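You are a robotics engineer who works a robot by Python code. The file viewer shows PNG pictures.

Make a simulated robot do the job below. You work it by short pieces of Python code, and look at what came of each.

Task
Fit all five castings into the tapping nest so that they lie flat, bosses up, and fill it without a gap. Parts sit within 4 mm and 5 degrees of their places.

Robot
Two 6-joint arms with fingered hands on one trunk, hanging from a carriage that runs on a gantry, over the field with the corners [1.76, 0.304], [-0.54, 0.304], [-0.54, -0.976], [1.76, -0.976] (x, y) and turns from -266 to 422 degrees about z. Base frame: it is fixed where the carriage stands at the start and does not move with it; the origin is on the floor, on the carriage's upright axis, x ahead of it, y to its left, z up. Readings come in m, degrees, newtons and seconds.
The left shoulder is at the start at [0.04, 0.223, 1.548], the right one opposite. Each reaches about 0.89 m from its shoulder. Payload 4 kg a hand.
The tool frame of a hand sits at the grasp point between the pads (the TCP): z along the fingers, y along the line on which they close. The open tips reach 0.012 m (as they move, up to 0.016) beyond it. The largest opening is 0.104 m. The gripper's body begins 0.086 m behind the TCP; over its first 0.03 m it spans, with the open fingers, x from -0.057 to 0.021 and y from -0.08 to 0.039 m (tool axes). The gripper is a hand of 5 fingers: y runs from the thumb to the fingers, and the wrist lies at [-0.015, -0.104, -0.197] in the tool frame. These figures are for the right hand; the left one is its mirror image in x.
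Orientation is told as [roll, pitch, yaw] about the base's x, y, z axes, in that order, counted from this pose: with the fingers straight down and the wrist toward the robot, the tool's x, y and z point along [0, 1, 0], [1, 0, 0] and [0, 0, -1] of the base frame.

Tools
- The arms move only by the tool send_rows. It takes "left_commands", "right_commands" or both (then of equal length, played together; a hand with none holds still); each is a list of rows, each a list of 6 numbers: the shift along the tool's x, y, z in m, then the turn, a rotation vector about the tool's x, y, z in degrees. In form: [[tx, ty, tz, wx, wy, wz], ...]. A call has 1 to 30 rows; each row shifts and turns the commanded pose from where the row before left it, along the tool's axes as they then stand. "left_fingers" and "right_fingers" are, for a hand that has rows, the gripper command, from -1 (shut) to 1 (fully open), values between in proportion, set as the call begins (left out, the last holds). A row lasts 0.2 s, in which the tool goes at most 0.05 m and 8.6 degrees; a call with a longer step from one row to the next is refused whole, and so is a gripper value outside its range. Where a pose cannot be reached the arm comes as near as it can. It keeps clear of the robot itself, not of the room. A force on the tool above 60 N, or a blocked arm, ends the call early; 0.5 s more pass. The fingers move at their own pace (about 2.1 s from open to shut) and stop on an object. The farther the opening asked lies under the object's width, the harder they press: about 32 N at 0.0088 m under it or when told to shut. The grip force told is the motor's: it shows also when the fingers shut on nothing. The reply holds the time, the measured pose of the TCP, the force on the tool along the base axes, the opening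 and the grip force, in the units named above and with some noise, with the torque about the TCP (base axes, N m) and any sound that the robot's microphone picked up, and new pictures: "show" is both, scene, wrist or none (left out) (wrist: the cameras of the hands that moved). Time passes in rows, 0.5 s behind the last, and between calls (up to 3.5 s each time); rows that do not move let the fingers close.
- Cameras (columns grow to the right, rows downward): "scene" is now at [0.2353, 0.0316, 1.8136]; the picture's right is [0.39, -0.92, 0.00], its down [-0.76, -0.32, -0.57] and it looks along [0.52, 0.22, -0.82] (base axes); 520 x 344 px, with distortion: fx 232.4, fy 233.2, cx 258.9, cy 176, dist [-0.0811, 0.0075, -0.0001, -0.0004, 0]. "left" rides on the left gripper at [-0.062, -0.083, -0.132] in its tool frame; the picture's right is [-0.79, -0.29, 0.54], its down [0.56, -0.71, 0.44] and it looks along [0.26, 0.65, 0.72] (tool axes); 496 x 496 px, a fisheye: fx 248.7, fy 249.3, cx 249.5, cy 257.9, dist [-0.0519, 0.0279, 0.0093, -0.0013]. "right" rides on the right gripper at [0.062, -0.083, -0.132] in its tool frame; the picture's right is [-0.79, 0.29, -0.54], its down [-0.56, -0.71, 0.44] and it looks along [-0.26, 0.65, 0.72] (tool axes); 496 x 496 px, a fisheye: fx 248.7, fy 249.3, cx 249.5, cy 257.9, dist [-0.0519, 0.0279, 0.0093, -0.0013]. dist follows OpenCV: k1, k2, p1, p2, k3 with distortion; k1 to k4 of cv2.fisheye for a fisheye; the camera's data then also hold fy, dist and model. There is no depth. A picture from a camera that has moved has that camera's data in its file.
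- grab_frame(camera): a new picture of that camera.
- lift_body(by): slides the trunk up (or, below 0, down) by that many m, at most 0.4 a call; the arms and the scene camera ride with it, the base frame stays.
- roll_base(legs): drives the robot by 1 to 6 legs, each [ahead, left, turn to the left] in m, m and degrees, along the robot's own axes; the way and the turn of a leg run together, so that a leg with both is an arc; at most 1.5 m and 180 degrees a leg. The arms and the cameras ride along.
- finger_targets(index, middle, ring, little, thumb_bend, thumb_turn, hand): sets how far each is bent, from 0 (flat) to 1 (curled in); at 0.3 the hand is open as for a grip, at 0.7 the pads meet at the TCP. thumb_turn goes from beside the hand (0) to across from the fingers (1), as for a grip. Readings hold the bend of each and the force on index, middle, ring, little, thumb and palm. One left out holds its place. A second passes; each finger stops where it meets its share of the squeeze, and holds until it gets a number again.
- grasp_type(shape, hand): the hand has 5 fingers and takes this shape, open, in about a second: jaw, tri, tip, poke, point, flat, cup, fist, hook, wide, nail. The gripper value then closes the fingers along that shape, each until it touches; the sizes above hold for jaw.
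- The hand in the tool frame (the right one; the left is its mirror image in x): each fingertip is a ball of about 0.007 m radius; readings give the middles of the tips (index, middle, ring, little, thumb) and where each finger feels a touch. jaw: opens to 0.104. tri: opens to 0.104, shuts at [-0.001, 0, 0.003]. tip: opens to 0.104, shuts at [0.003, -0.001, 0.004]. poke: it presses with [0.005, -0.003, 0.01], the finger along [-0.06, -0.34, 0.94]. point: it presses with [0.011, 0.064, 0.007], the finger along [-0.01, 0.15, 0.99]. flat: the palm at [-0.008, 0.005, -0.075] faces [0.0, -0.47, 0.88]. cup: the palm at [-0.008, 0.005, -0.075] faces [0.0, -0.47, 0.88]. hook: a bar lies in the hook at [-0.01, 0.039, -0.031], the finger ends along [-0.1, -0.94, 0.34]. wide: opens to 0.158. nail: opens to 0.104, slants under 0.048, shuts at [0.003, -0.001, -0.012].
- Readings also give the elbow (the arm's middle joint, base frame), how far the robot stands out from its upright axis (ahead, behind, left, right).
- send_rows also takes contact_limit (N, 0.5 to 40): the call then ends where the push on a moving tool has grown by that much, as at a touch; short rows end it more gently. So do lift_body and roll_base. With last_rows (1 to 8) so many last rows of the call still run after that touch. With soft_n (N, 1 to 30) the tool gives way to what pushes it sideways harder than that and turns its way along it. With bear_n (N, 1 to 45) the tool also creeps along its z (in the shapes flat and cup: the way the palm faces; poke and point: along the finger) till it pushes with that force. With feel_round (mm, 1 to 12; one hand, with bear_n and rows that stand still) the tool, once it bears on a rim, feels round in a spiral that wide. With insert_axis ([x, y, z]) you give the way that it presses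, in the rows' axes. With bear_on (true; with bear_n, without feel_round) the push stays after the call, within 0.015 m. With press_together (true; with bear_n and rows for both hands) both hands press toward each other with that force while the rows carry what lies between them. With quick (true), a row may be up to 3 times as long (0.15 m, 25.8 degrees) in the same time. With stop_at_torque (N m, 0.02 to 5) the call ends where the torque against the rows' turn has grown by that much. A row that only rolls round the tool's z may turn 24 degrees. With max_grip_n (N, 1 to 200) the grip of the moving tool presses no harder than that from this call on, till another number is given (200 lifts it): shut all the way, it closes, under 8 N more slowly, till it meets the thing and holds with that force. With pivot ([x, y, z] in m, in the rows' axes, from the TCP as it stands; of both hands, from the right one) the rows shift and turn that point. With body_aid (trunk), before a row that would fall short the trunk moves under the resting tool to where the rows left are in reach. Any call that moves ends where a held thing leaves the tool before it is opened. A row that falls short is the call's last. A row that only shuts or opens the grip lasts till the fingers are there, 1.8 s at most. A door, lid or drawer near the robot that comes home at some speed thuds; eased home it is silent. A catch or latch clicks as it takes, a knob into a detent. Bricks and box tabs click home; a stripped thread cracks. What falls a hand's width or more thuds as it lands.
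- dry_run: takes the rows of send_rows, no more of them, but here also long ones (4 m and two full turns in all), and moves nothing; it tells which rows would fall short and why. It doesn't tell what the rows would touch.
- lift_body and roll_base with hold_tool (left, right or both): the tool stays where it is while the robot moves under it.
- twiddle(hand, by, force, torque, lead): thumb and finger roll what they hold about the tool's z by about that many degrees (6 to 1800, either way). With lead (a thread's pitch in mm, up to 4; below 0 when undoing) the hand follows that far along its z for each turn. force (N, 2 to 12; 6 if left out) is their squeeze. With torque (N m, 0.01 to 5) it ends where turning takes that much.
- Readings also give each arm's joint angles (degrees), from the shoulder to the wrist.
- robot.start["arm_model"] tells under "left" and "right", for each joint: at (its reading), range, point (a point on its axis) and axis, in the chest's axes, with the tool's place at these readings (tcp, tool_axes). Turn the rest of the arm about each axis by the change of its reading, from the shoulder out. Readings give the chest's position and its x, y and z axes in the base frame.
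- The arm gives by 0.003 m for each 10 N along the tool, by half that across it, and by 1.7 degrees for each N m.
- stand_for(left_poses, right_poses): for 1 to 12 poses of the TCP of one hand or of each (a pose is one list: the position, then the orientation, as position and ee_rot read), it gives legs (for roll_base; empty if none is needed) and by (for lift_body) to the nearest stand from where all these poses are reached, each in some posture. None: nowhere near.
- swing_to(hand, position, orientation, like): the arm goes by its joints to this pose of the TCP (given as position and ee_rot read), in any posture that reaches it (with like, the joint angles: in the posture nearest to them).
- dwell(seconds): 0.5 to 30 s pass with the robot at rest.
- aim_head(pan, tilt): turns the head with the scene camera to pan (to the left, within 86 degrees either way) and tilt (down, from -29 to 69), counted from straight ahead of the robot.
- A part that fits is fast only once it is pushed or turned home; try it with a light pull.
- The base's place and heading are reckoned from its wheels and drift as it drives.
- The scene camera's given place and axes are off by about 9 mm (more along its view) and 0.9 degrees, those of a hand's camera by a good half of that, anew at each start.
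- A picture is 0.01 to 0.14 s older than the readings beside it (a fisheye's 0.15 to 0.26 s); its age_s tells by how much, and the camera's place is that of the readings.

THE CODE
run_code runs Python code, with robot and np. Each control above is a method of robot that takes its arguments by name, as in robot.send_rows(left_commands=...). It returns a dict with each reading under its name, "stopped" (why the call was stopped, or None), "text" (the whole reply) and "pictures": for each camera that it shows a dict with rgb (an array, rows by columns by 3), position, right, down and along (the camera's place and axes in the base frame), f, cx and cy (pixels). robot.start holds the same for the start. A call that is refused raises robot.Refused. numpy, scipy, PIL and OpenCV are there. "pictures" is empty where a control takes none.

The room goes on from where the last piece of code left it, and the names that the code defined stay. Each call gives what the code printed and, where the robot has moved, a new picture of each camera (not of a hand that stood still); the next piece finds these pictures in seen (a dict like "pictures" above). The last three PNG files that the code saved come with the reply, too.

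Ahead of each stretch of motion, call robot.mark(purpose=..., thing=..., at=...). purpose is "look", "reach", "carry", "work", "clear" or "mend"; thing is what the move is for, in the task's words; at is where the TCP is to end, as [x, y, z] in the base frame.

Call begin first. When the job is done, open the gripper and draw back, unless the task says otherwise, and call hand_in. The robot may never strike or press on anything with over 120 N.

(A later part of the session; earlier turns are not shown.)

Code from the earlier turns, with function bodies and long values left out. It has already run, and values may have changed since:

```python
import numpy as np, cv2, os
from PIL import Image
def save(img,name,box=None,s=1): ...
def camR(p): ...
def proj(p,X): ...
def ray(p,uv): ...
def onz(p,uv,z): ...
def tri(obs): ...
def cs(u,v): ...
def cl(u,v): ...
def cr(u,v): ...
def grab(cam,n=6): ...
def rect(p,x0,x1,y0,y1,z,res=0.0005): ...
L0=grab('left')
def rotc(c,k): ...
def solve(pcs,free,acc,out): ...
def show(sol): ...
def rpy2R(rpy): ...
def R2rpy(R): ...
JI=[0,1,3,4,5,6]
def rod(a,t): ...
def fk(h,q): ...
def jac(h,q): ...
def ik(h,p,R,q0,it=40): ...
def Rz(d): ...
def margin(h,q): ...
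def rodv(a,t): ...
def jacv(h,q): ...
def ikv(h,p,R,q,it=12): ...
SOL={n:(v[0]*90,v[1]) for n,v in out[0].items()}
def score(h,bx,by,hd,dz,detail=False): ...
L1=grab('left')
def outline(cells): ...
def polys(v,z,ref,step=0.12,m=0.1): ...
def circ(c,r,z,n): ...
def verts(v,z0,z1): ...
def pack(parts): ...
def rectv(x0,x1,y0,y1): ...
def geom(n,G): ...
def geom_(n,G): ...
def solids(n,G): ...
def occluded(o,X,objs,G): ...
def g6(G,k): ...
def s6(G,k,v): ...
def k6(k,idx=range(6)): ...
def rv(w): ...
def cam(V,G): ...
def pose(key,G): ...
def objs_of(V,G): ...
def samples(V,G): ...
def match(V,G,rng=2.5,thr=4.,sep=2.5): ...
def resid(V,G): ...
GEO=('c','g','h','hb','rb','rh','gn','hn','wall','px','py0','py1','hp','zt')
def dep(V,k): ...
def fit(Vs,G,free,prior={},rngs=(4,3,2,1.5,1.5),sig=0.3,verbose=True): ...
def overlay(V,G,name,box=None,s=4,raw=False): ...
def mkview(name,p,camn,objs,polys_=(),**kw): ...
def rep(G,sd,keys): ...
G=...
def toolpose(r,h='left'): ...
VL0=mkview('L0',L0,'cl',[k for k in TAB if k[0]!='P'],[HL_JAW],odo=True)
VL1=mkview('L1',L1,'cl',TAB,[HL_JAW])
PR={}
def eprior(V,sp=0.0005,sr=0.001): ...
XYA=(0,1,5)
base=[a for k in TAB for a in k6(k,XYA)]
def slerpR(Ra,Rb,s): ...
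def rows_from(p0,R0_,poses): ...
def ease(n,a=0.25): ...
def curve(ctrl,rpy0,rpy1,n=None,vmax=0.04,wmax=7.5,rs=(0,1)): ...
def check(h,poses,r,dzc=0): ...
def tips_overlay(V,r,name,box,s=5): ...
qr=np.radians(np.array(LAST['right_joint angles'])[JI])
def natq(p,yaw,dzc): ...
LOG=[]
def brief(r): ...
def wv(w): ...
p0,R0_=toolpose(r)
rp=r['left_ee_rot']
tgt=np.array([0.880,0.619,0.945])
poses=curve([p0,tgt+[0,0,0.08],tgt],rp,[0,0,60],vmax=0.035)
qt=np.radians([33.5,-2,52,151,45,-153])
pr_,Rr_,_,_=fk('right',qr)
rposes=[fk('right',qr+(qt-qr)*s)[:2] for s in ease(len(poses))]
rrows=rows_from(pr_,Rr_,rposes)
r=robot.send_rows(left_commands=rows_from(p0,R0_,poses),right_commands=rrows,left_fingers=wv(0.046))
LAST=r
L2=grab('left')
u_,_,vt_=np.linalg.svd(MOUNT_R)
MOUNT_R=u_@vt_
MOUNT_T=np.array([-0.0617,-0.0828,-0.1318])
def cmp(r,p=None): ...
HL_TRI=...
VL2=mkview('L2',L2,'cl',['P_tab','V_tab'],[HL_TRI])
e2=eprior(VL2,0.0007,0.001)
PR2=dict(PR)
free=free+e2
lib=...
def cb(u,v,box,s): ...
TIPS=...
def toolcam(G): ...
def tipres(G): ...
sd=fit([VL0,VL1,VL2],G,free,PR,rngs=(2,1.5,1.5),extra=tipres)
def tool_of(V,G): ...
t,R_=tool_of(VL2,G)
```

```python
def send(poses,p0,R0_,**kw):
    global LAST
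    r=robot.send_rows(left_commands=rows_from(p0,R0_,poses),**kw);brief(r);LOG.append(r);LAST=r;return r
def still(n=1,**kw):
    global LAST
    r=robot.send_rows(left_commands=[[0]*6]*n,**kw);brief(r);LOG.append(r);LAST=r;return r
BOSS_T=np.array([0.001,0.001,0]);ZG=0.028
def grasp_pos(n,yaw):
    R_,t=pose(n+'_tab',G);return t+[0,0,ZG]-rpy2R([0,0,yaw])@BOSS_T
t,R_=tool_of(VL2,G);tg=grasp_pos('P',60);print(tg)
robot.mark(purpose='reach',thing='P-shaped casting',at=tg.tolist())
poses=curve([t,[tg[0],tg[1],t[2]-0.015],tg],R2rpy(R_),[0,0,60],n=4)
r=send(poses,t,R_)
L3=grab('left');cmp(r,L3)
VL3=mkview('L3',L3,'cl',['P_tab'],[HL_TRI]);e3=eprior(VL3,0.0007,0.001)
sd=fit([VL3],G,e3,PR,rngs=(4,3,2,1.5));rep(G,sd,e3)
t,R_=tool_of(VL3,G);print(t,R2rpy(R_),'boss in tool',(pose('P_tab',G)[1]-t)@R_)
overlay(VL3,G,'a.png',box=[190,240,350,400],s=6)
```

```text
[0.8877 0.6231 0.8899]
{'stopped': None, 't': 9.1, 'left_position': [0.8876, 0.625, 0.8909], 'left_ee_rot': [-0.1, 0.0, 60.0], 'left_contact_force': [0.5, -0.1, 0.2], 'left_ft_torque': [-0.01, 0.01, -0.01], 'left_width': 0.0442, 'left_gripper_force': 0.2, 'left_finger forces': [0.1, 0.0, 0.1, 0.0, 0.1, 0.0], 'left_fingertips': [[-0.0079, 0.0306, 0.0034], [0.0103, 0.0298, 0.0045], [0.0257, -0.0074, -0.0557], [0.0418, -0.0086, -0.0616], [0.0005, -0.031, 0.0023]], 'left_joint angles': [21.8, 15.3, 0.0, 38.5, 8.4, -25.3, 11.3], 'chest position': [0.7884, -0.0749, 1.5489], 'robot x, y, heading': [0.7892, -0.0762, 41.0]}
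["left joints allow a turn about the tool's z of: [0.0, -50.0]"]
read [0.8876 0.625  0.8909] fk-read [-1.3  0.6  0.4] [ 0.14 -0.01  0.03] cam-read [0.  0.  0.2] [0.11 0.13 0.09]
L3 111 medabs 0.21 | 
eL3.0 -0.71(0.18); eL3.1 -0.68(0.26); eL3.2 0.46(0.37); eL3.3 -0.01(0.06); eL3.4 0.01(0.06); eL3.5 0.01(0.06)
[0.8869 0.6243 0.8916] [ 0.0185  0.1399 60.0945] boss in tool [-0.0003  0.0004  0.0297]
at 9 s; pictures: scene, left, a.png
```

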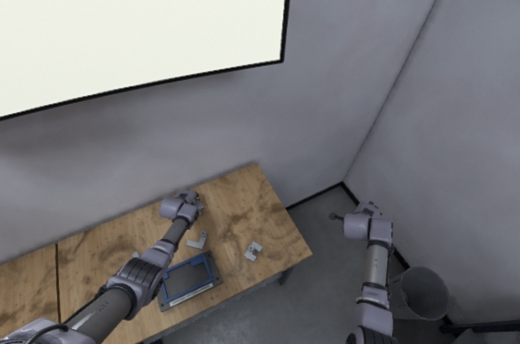

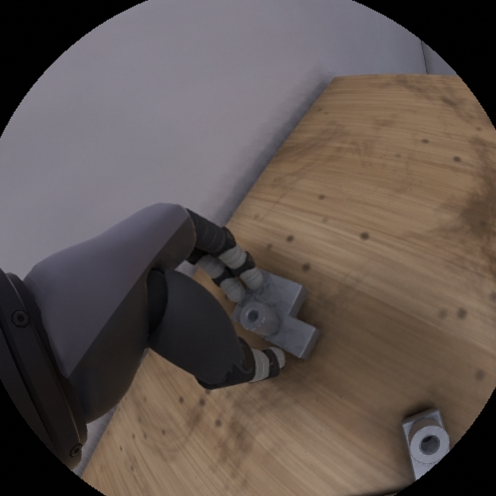

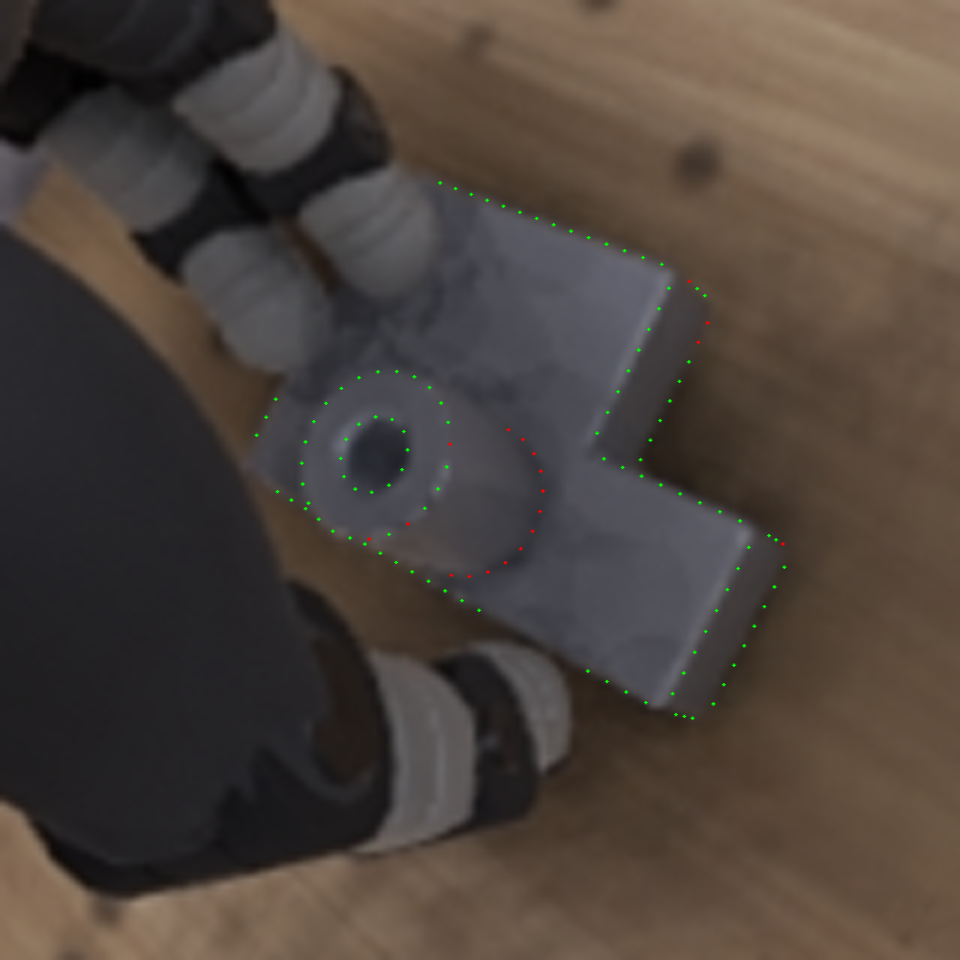

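```python
r=send([(t+R_@np.array([-0.0008,0,0.0012]),R_)]*5,t,R_,left_fingers=-1,max_grip_n=20)
print(r['text'])
L4=grab('left');cmp(r,L4)
save(L4['rgb'],'a.png',[190,240,350,400],6)
```

```text
{'stopped': None, 't': 10.5, 'left_position': [0.8891, 0.6233, 0.8912], 'left_ee_rot': [0.0, 0.0, 60.0], 'left_contact_force': [-1.0, -0.1, -0.1], 'left_ft_torque': [-0.01, -0.01, 0.0], 'left_width': 0.0102, 'left_gripper_force': 3.1, 'left_finger forces': [1.0, 0.8, 0.0, 0.0, 2.0, 0.0], 'left_fingertips': [[-0.008, 0.0134, 0.0046], [0.0099, 0.0136, 0.005], [0.0257, -0.0074, -0.0557], [0.0418, -0.0086, -0.0616], [0.0004, -0.0167, 0.0039]], 'left_joint angles': [21.7, 15.0, 0.0, 38.5, 7.8, -25.2, 11.8], 'chest position': [0.7884, -0.0749, 1.5489], 'robot x, y, heading': [0.7892, -0.0762, 41.0]}
["left joints allow a turn about the tool's z of: [0.0, 0.0]"]
t: 10.5
left_position: [0.8891, 0.6233, 0.8912]
left_ee_rot: [0.0, 0.0, 60.0]
left_contact_force: [-1.0, -0.1, -0.1]
left_mean force: [-0.12, 0.08, 0.1]
left_ft_torque: [-0.01, -0.01, 0.0]
left_width: 0.0102
left_gripper_force: 3.1
left_shape: tri
left_bend: [0.65, 0.65, 0.95, 0.96, 0.65, 1.0]
left_finger forces: [1.0, 0.8, 0.0, 0.0, 2.0, 0.0]
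left_fingertips: [[-0.008, 0.0134, 0.0046], [0.0099, 0.0136, 0.005], [0.0257, -0.0074, -0.0557], [0.0418, -0.0086, -0.0616], [0.0004, -0.0167, 0.0039]]
left_touch: [[-0.0041, 0.0078, 0.0036], [0.007, 0.0084, 0.0051], -, -, [0.0008, -0.0096, 0.0041]]
left_joint angles: [21.7, 15.0, 0.0, 38.5, 7.8, -25.2, 11.8]
left_elbow: [0.7274, 0.2874, 1.2527]
right_position: [1.4337, 0.2229, 1.0201]
right_ee_rot: [-8.6, -9.4, 25.5]
right_contact_force: [-0.3, 0.2, 0.3]
right_mean force: [-0.11, 0.2, -0.27]
right_ft_torque: [-0.02, 0.01, 0.02]
right_width: 0.1039
right_gripper_force: 0.1
right_shape: jaw
right_bend: [0.3, 0.3, 0.3, 0.3, 0.3, 0.98]
right_finger forces: [0.1, 0.0, 0.0, 0.1, 0.1, 0.1]
right_fingertips: [[0.0111, 0.058, 0.0028], [-0.0103, 0.0585, 0.0046], [-0.0312, 0.0585, -0.0001], [-0.0544, 0.0546, -0.0178], [-0.0003, -0.0588, 0.0016]]
right_joint angles: [33.1, -1.9, 0.0, 53.0, 151.7, 45.5, -153.8]
right_elbow: [1.1195, -0.0693, 1.2768]
left joints allow a turn about the tool's z of: [0.0, 0.0]
trunk travel left (down, up): [-0.721, 0.079]
robot x, y, heading: [0.7892, -0.0762, 41.0]
stands out: [0.752, 0.094, 0.527, 0.28]
chest position: [0.7884, -0.0749, 1.5489]
chest axes: [[0.7538, 0.6571, 0.0], [-0.6571, 0.7538, 0.0], [0.0, -0.0001, 1.0]]
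head pan, tilt: [22.8, 55.5]
read [0.8891 0.6233 0.8912] fk-read [-0.8 -0.2 -1.2] [0.02 0.03 0.03] cam-read [ 0.9  1.  -0.6] [0.14 0.04 0.02]
at 10 s; pictures: scene, left, a.png
```

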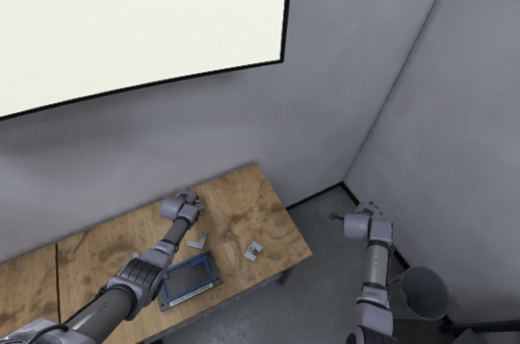

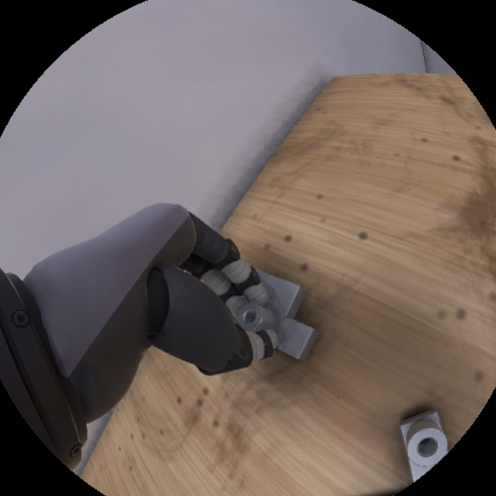

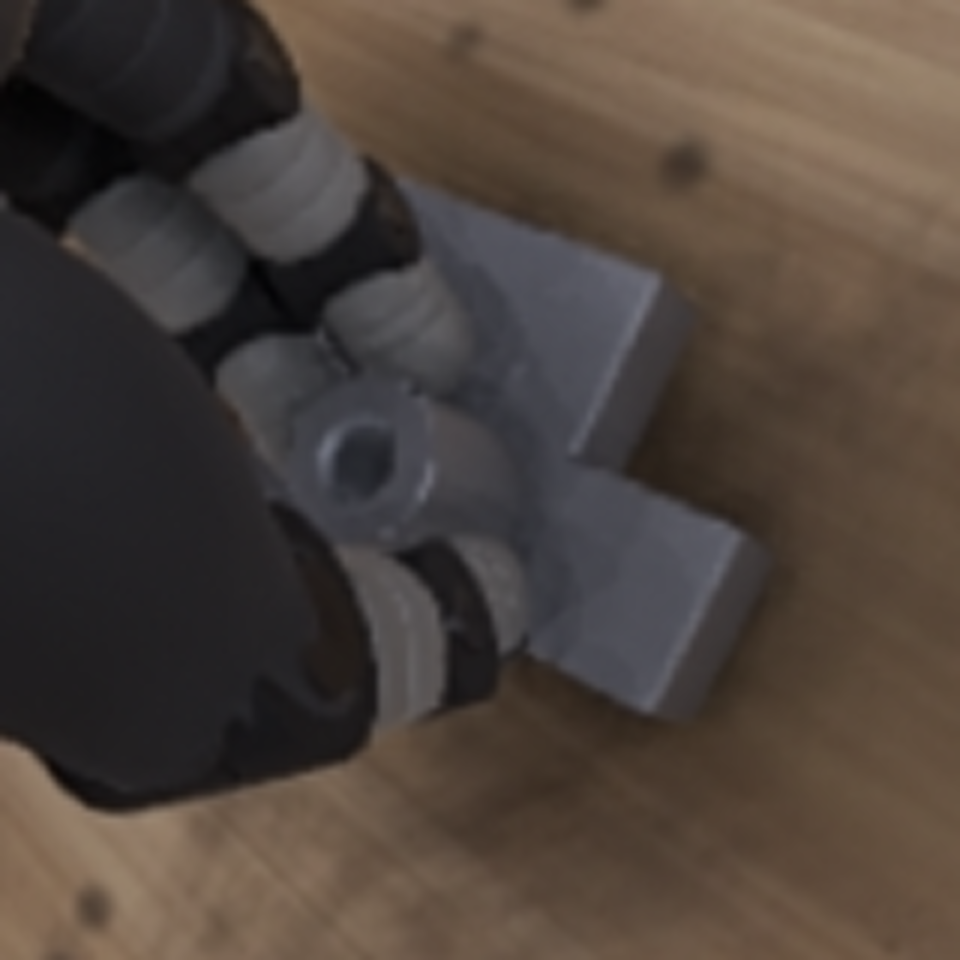

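```python
r=still(1,left_fingers=-1,max_grip_n=20)
print([l for l in r['text'].split('\n') if 'left_touch' in l or 'left_mean' in l])
L4=grab('left');cmp(r,L4)
save(L4['rgb'],'a.png',[190,240,350,400],6)
```

```text
{'stopped': None, 't': 11.2, 'left_position': [0.8887, 0.623, 0.8909], 'left_ee_rot': [0.0, 0.0, 60.0], 'left_contact_force': [-0.4, 0.5, -0.3], 'left_ft_torque': [0.01, -0.01, -0.01], 'left_width': 0.0095, 'left_gripper_force': 15.0, 'left_finger forces': [6.1, 8.4, 0.0, 0.1, 13.0, 0.1], 'left_fingertips': [[-0.0073, 0.0124, 0.0044], [0.0097, 0.0111, 0.0036], [0.0259, -0.0076, -0.06], [0.042, -0.0092, -0.066], [-0.0005, -0.0136, 0.0028]], 'left_joint angles': [21.6, 15.0, 0.0, 38.5, 7.7, -25.2, 11.9], 'chest position': [0.7884, -0.0749, 1.5489], 'robot x, y, heading': [0.7892, -0.0762, 41.0]}
["left joints allow a turn about the tool's z of: [0.0, 0.0]"]
['left_mean force: [-0.22, -0.2, 0.42]', 'left_touch: [[-0.0036, 0.0082, 0.0037], [0.0058, 0.0078, 0.004], -, -, [0.0016, -0.0091, 0.0034]]']
read [0.8887 0.623  0.8909] fk-read [-1.5 -0.6 -1.7] [0.08 0.12 0.06] cam-read [ 0.9  1.1 -0.6] [0.18 0.04 0.04]
at 11 s; pictures: scene, a.png
```

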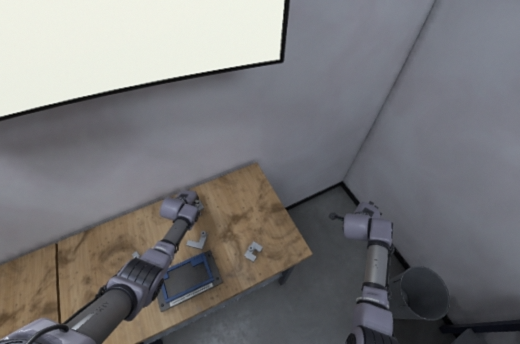

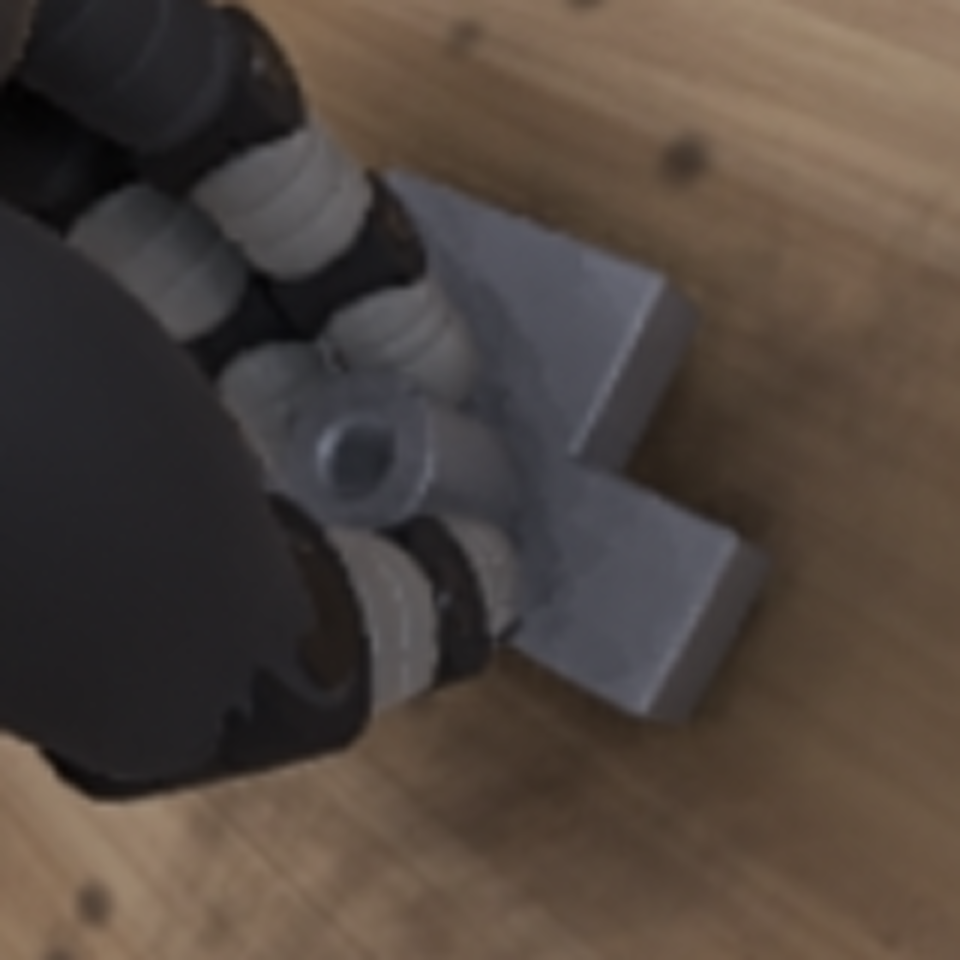

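```python
HL_HOLD=[(0,268),(25,268),(150,198),(195,202),(238,236),(258,264),(272,294),(271,308),(262,312),(262,322),(275,327),(281,345),(272,357),(250,368),(205,378),(150,355),(125,400),(92,430),(80,496),(0,496)]
def place_pose(n,G):
    R_,t=pose('N_nest',G);k,(i,j)=SOL[n]
    return R_@Rz(k),t+R_@np.array([(i-3)*G['c'],(j-1.5)*G['c'],0])
s6(G,'P_tab_g',g6(G,'P_tab'))
VL4=mkview('L4',L4,'cl',['P_tab_g','V_tab'],[HL_HOLD]);e4=eprior(VL4,0.0007,0.001)
free=free+e3+e4+k6('P_tab_g',XYA)
VS=[VL0,VL1,VL2,VL3,VL4]
sd=fit(VS,G,free,PR,rngs=(3,2,1.5),extra=tipres);rep(G,sd,k6('P_tab',XYA)+k6('P_tab_g',XYA)+k6('N_nest',XYA)+list(GEO)+k6('cl')+e3+e4)
overlay(VL4,G,'b.png',box=[190,240,350,400],s=6)
t,R_=tool_of(VL4,G);Rp,tp=pose('P_tab_g',G);INH=(R_.T@Rp,R_.T@(tp-t));print('in hand',INH[1])
def tool_for(Rp,tp,INH):
    R_=Rp@INH[0].T;return tp-R_@INH[1],R_
Rg,tg=place_pose('P',G);pt,Rt=tool_for(Rg,tg+[0,0,0.020],INH);print(pt,R2rpy(Rt))
poses=curve([t,t+[0,0,0.09],[pt[0],pt[1],pt[2]+0.06],pt],R2rpy(R_),R2rpy(Rt),vmax=0.032)
check('left',poses,LAST);print(np.array([p for p,_ in poses]))
robot.mark(purpose='carry',thing='P-shaped casting into the tapping nest',at=(pt-[0,0,0.02]).tolist())
r=send(poses,t,R_)
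L5=grab('left',10);cmp(r,L5);save(L5['rgb'],'a.png',None,2)
```

```text
L0 974 medabs 0.09 | L1 554 medabs 0.10 | L2 224 medabs 0.18 | L3 111 medabs 0.16 | L4 107 medabs 0.14 | 
P_tab.0 887.97(0.56); P_tab.1 625.18(1.20); P_tab.5 6.01(0.32); P_tab_g.0 888.42(0.59); P_tab_g.1 625.90(1.27); P_tab_g.5 4.70(0.37); N_nest.0 757.66(1.50); N_nest.1 361.86(1.41); N_nest.5 -0.42(0.29); c 23.91(0.09); g 0.65(0.05); h 12.68(0.37); hb 21.90(0.22); rb 9.71(0.09); rh 4.28(0.10); gn 0.45(0.17); hn 9.85(0.39); wall 12.24(0.18); px 124.36(0.44); py0 77.34(0.47); py1 59.91(0.60); hp 11.46(0.59); zt 860.90(1.53); cl.0 -5.04(0.54); cl.1 -6.15(0.69); cl.2 1.74(1.65); cl.3 0.08(0.16); cl.4 0.02(0.14); cl.5 0.31(0.23); eL3.0 -0.10(0.42); eL3.1 -0.48(0.45); eL3.2 0.06(0.52); eL3.3 -0.01(0.06); eL3.4 0.00(0.06); eL3.5 0.00(0.06); eL4.0 -0.44(0.43); eL4.1 0.09(0.44); eL4.2 0.23(0.55); eL4.3 -0.00(0.06); eL4.4 0.00(0.06); eL4.5 -0.00(0.06)
in hand [0.0014 0.0012 0.0297]
[0.6864 0.3486 0.922 ] [ 0.1822  0.0472 54.9194]
left n 16 ok True min margin 21.9 sv 0.054 maxstep 12.1 end q [-44.  18. 100. -12. -23.  40.]
[[0.8889 0.6238 0.8964]
 [0.8847 0.6181 0.9124]
 [0.8725 0.6015 0.93  ]
 [0.8574 0.581  0.9419]
 [0.8414 0.5592 0.9501]
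 [0.825  0.537  0.9559]
 [0.8085 0.5145 0.9598]
 [0.7918 0.4919 0.9622]
 [0.7751 0.4692 0.9632]
 [0.7584 0.4465 0.9628]
 [0.7417 0.4238 0.961 ]
 [0.7251 0.4013 0.9574]
 [0.7089 0.3791 0.9511]
 [0.694  0.359  0.9405]
 [0.687  0.3495 0.9278]
 [0.6864 0.3486 0.922 ]]
{'stopped': 'stopped in row 14 (left hand): the held thing left the tool; the commanded pose is now the measured one', 't': 14.3, 'left_position': [0.728, 0.4062, 0.956], 'left_ee_rot': [0.2, -0.2, 56.2], 'left_contact_force': [0.4, -0.5, -1.0], 'left_ft_torque': [0.04, -0.03, 0.01], 'left_width': 0.0, 'left_gripper_force': 0.1, 'left_finger forces': [0.1, 0.0, 0.0, 0.0, 0.0, 0.1], 'left_fingertips': [[-0.0064, 0.0074, 0.0047], [0.0099, 0.0038, 0.0037], [0.0254, -0.0077, -0.0564], [0.042, -0.0092, -0.0617], [-0.0005, -0.0064, 0.0028]], 'left_joint angles': [-36.2, 22.0, 0.0, 105.1, -3.7, -34.9, 36.0], 'chest position': [0.7882, -0.0751, 1.549], 'robot x, y, heading': [0.7893, -0.0762, 41.0]}
["left joints allow a turn about the tool's z of: [160.0, -140.0]", 'stopped in row 14 (left hand): the held thing left the tool; the commanded pose is now the measured one']
read [0.728  0.4062 0.956 ] fk-read [-0.3  0.3  0.4] [0.03 0.07 0.01] cam-read [1.5 1.3 0.4] [ 0.03 -0.01  0.04]
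at 15 s; pictures: scene, left, b.png, a.png
```

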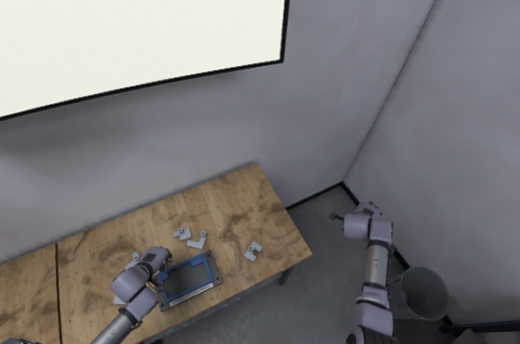

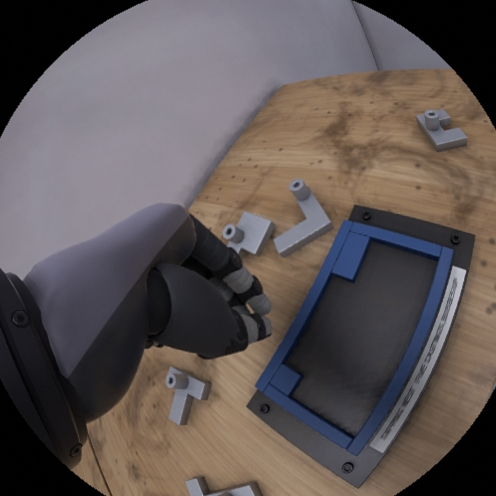

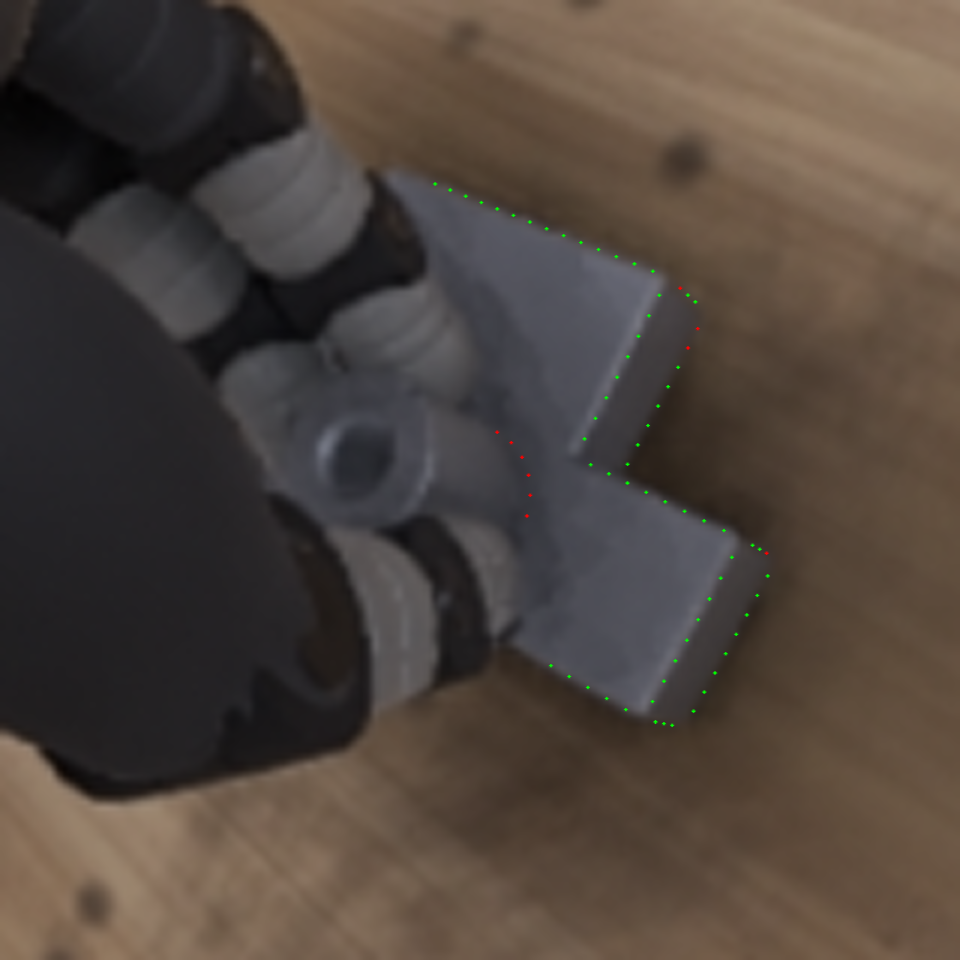

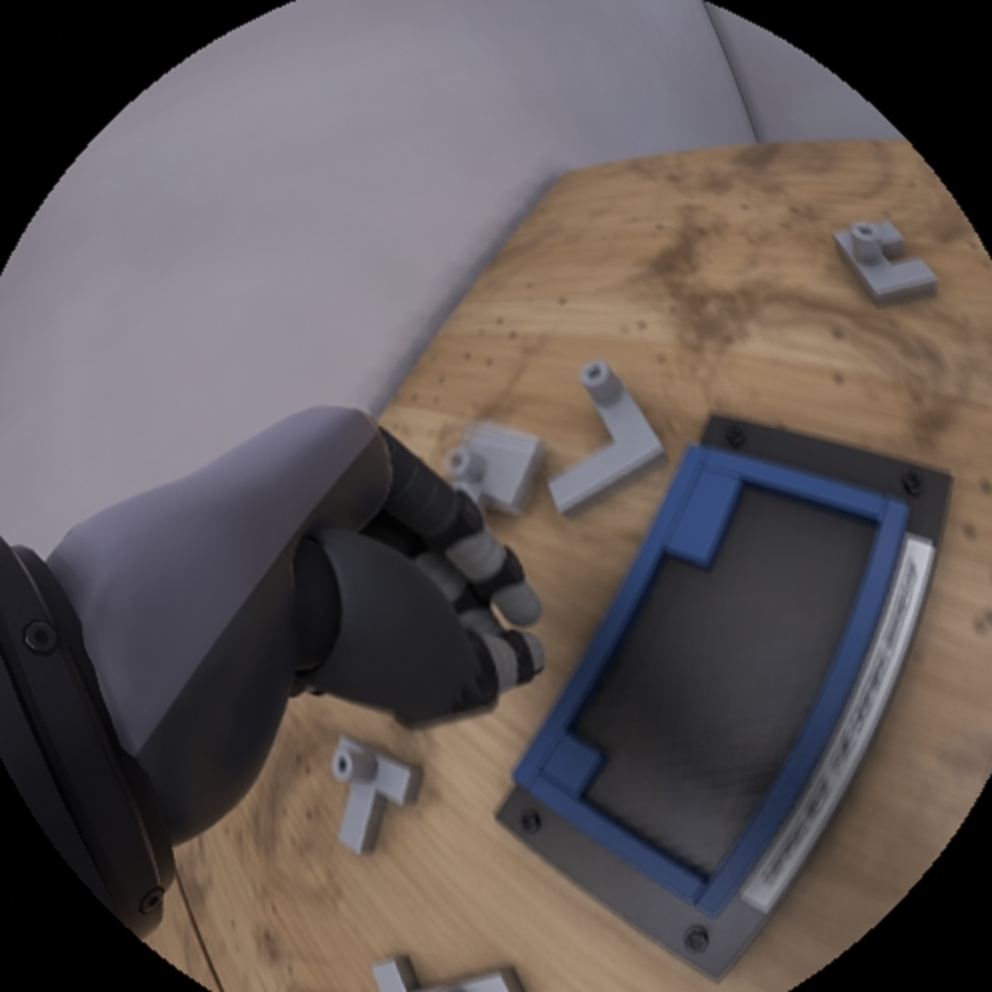

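```python
print(LAST['text'])
L5=grab('left',10);S5=grab('scene');cmp(LAST,L5);save(L5['rgb'],'a.png',[190,160,360,370],5)
Image.fromarray(rect(L5,0.42,1.12,0.22,0.72,0.874,0.0006)).save('b.png')
Image.fromarray(rect(S5,0.42,1.12,0.22,0.72,0.874,0.0006)).save('c.png')
```

```text
t: 14.3
left_position: [0.728, 0.4062, 0.956]
left_ee_rot: [0.2, -0.2, 56.2]
left_contact_force: [0.4, -0.5, -1.0]
left_ft_torque: [0.04, -0.03, 0.01]
left_width: 0.0
left_gripper_force: 0.1
left_shape: tri
left_bend: [0.69, 0.71, 0.95, 0.96, 0.7, 1.0]
left_finger forces: [0.1, 0.0, 0.0, 0.0, 0.0, 0.1]
left_fingertips: [[-0.0064, 0.0074, 0.0047], [0.0099, 0.0038, 0.0037], [0.0254, -0.0077, -0.0564], [0.042, -0.0092, -0.0617], [-0.0005, -0.0064, 0.0028]]
left_joint angles: [-36.2, 22.0, 0.0, 105.1, -3.7, -34.9, 36.0]
left_elbow: [0.4632, 0.1092, 1.2694]
right_position: [1.434, 0.2224, 1.0187]
right_ee_rot: [-8.7, -9.2, 25.6]
right_contact_force: [0.1, 0.4, -0.8]
right_ft_torque: [0.02, -0.05, -0.01]
right_width: 0.1038
right_gripper_force: 0.1
right_shape: jaw
right_bend: [0.3, 0.3, 0.3, 0.3, 0.3, 0.98]
right_finger forces: [0.1, 0.0, 0.0, 0.0, 0.1, 0.0]
right_fingertips: [[0.0111, 0.058, 0.0028], [-0.0103, 0.0585, 0.0046], [-0.0312, 0.0585, -0.0001], [-0.0544, 0.0546, -0.0178], [-0.0003, -0.0588, 0.0016]]
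right_joint angles: [33.1, -1.9, 0.0, 53.0, 151.7, 45.5, -153.8]
right_elbow: [1.1195, -0.0693, 1.2768]
left joints allow a turn about the tool's z of: [160.0, -140.0]
trunk travel left (down, up): [-0.721, 0.079]
robot x, y, heading: [0.7893, -0.0762, 41.0]
stands out: [0.751, 0.194, 0.469, 0.28]
chest position: [0.7882, -0.0751, 1.549]
chest axes: [[0.7538, 0.6571, -0.0005], [-0.6571, 0.7538, 0.0], [0.0003, 0.0003, 1.0]]
head pan, tilt: [22.8, 55.5]
stopped in row 14 (left hand): the held thing left the tool; the commanded pose is now the measured one
read [0.728  0.4062 0.956 ] fk-read [-0.3  0.3  0.4] [0.03 0.07 0.01] cam-read [1.1 1.  0.2] [0.03 0.01 0.04]
at 15 s; pictures: a.png, b.png, c.png
```

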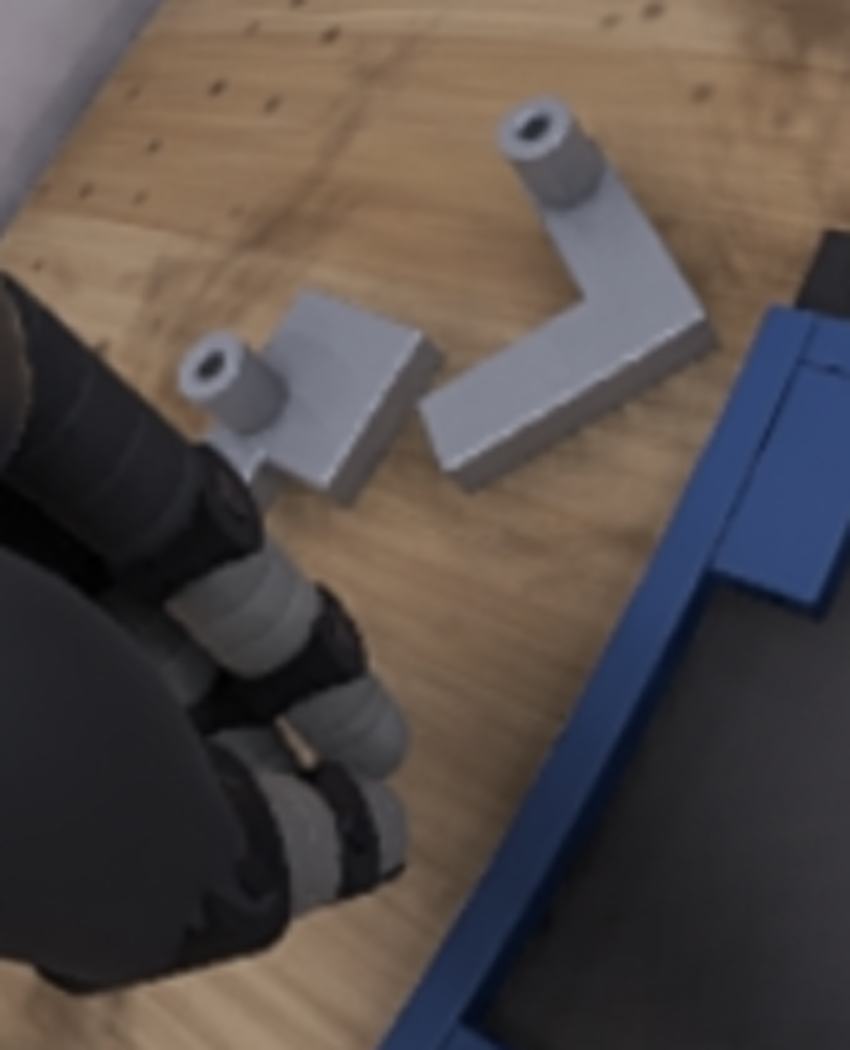

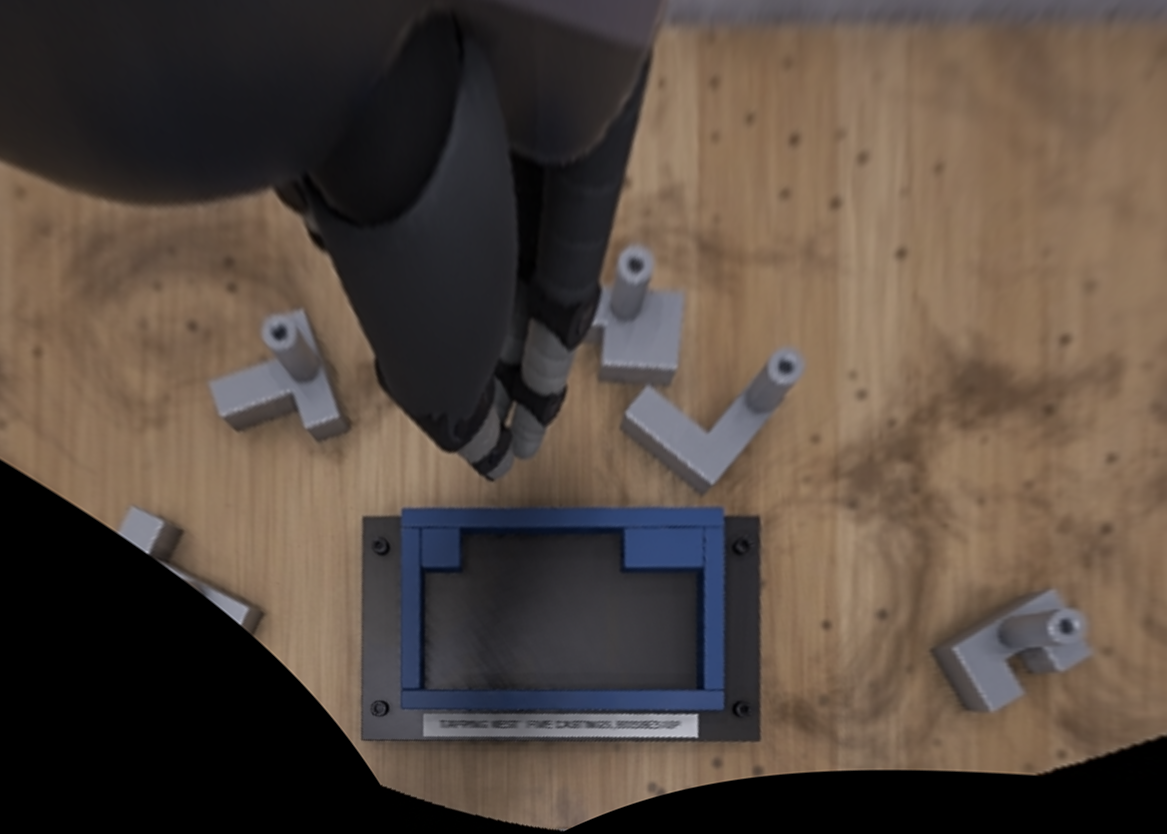

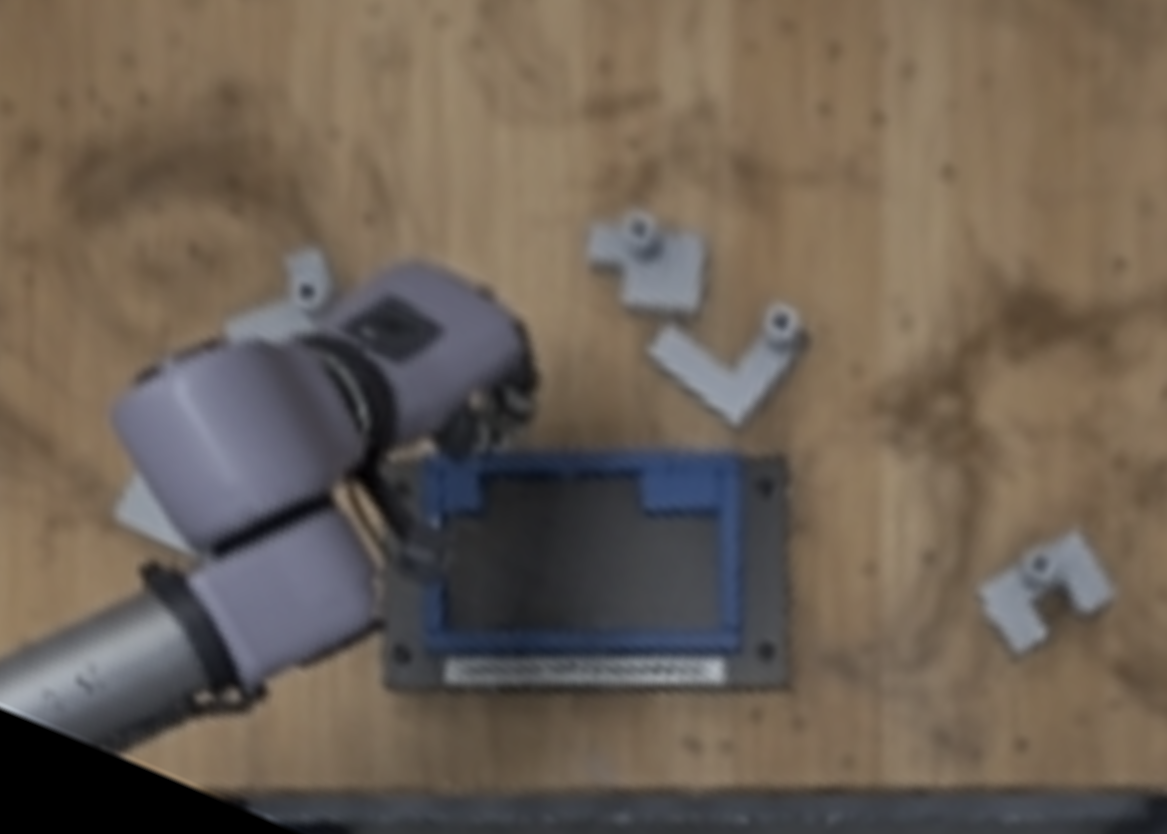

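```python
s6(G,'P_tab_b',[0.798,0.540,0,0,0,np.radians(-94)])
VL5=mkview('L5',L5,'cl',['P_tab_b','V_tab','U_tab','T_tab','L_tab','N_nest'],[HL_HOLD]);e5=eprior(VL5,0.0007,0.001)
sd=fit([VL5],G,e5+k6('P_tab_b',XYA),PR,rngs=(5,4,3,2))
free=free+e5+k6('P_tab_b',XYA);VS.append(VL5)
sd=fit(VS,G,free,PR,rngs=(2,1.5,1.5),extra=tipres);rep(G,sd,k6('P_tab_b',XYA)+base+list(GEO)+k6('cl')+e5)
overlay(VL5,G,'a.png',box=[160,90,496,496],s=3)
overlay(VL5,G,'b.png',box=[240,200,480,490],s=4)
```

```text
L5 1031 medabs 0.15 | 
L0 1001 medabs 0.10 | L1 567 medabs 0.11 | L2 222 medabs 0.16 | L3 112 medabs 0.17 | L4 101 medabs 0.14 | L5 1021 medabs 0.10 | 
P_tab_b.0 798.68(0.61); P_tab_b.1 549.11(1.17); P_tab_b.5 -94.83(0.67); P_tab.0 888.05(0.53); P_tab.1 625.82(1.17); P_tab.5 6.26(0.21); V_tab.0 881.67(0.59); V_tab.1 492.44(1.15); V_tab.5 50.67(0.20); U_tab.0 1035.64(1.01); U_tab.1 347.53(1.33); U_tab.5 30.51(0.30); T_tab.0 599.74(0.78); T_tab.1 513.06(1.31); T_tab.5 18.91(0.25); L_tab.0 529.28(1.07); L_tab.1 370.40(1.45); L_tab.5 -26.34(0.33); N_nest.0 758.87(0.83); N_nest.1 361.42(1.21); N_nest.5 -0.11(0.16); c 23.90(0.06); g 0.56(0.04); h 12.92(0.23); hb 22.12(0.15); rb 9.75(0.08); rh 4.21(0.09); gn 0.88(0.08); hn 10.30(0.27); wall 12.25(0.11); px 124.22(0.32); py0 77.16(0.23); py1 60.64(0.29); hp 11.18(0.36); zt 859.59(1.39); cl.0 -4.60(0.46); cl.1 -6.78(0.55); cl.2 2.33(1.61); cl.3 -0.12(0.10); cl.4 -0.14(0.09); cl.5 0.23(0.12); eL5.0 -0.50(0.58); eL5.1 0.06(0.56); eL5.2 1.16(0.36); eL5.3 0.01(0.05); eL5.4 0.04(0.05); eL5.5 -0.00(0.04)
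at 15 s; pictures: a.png, b.png
```

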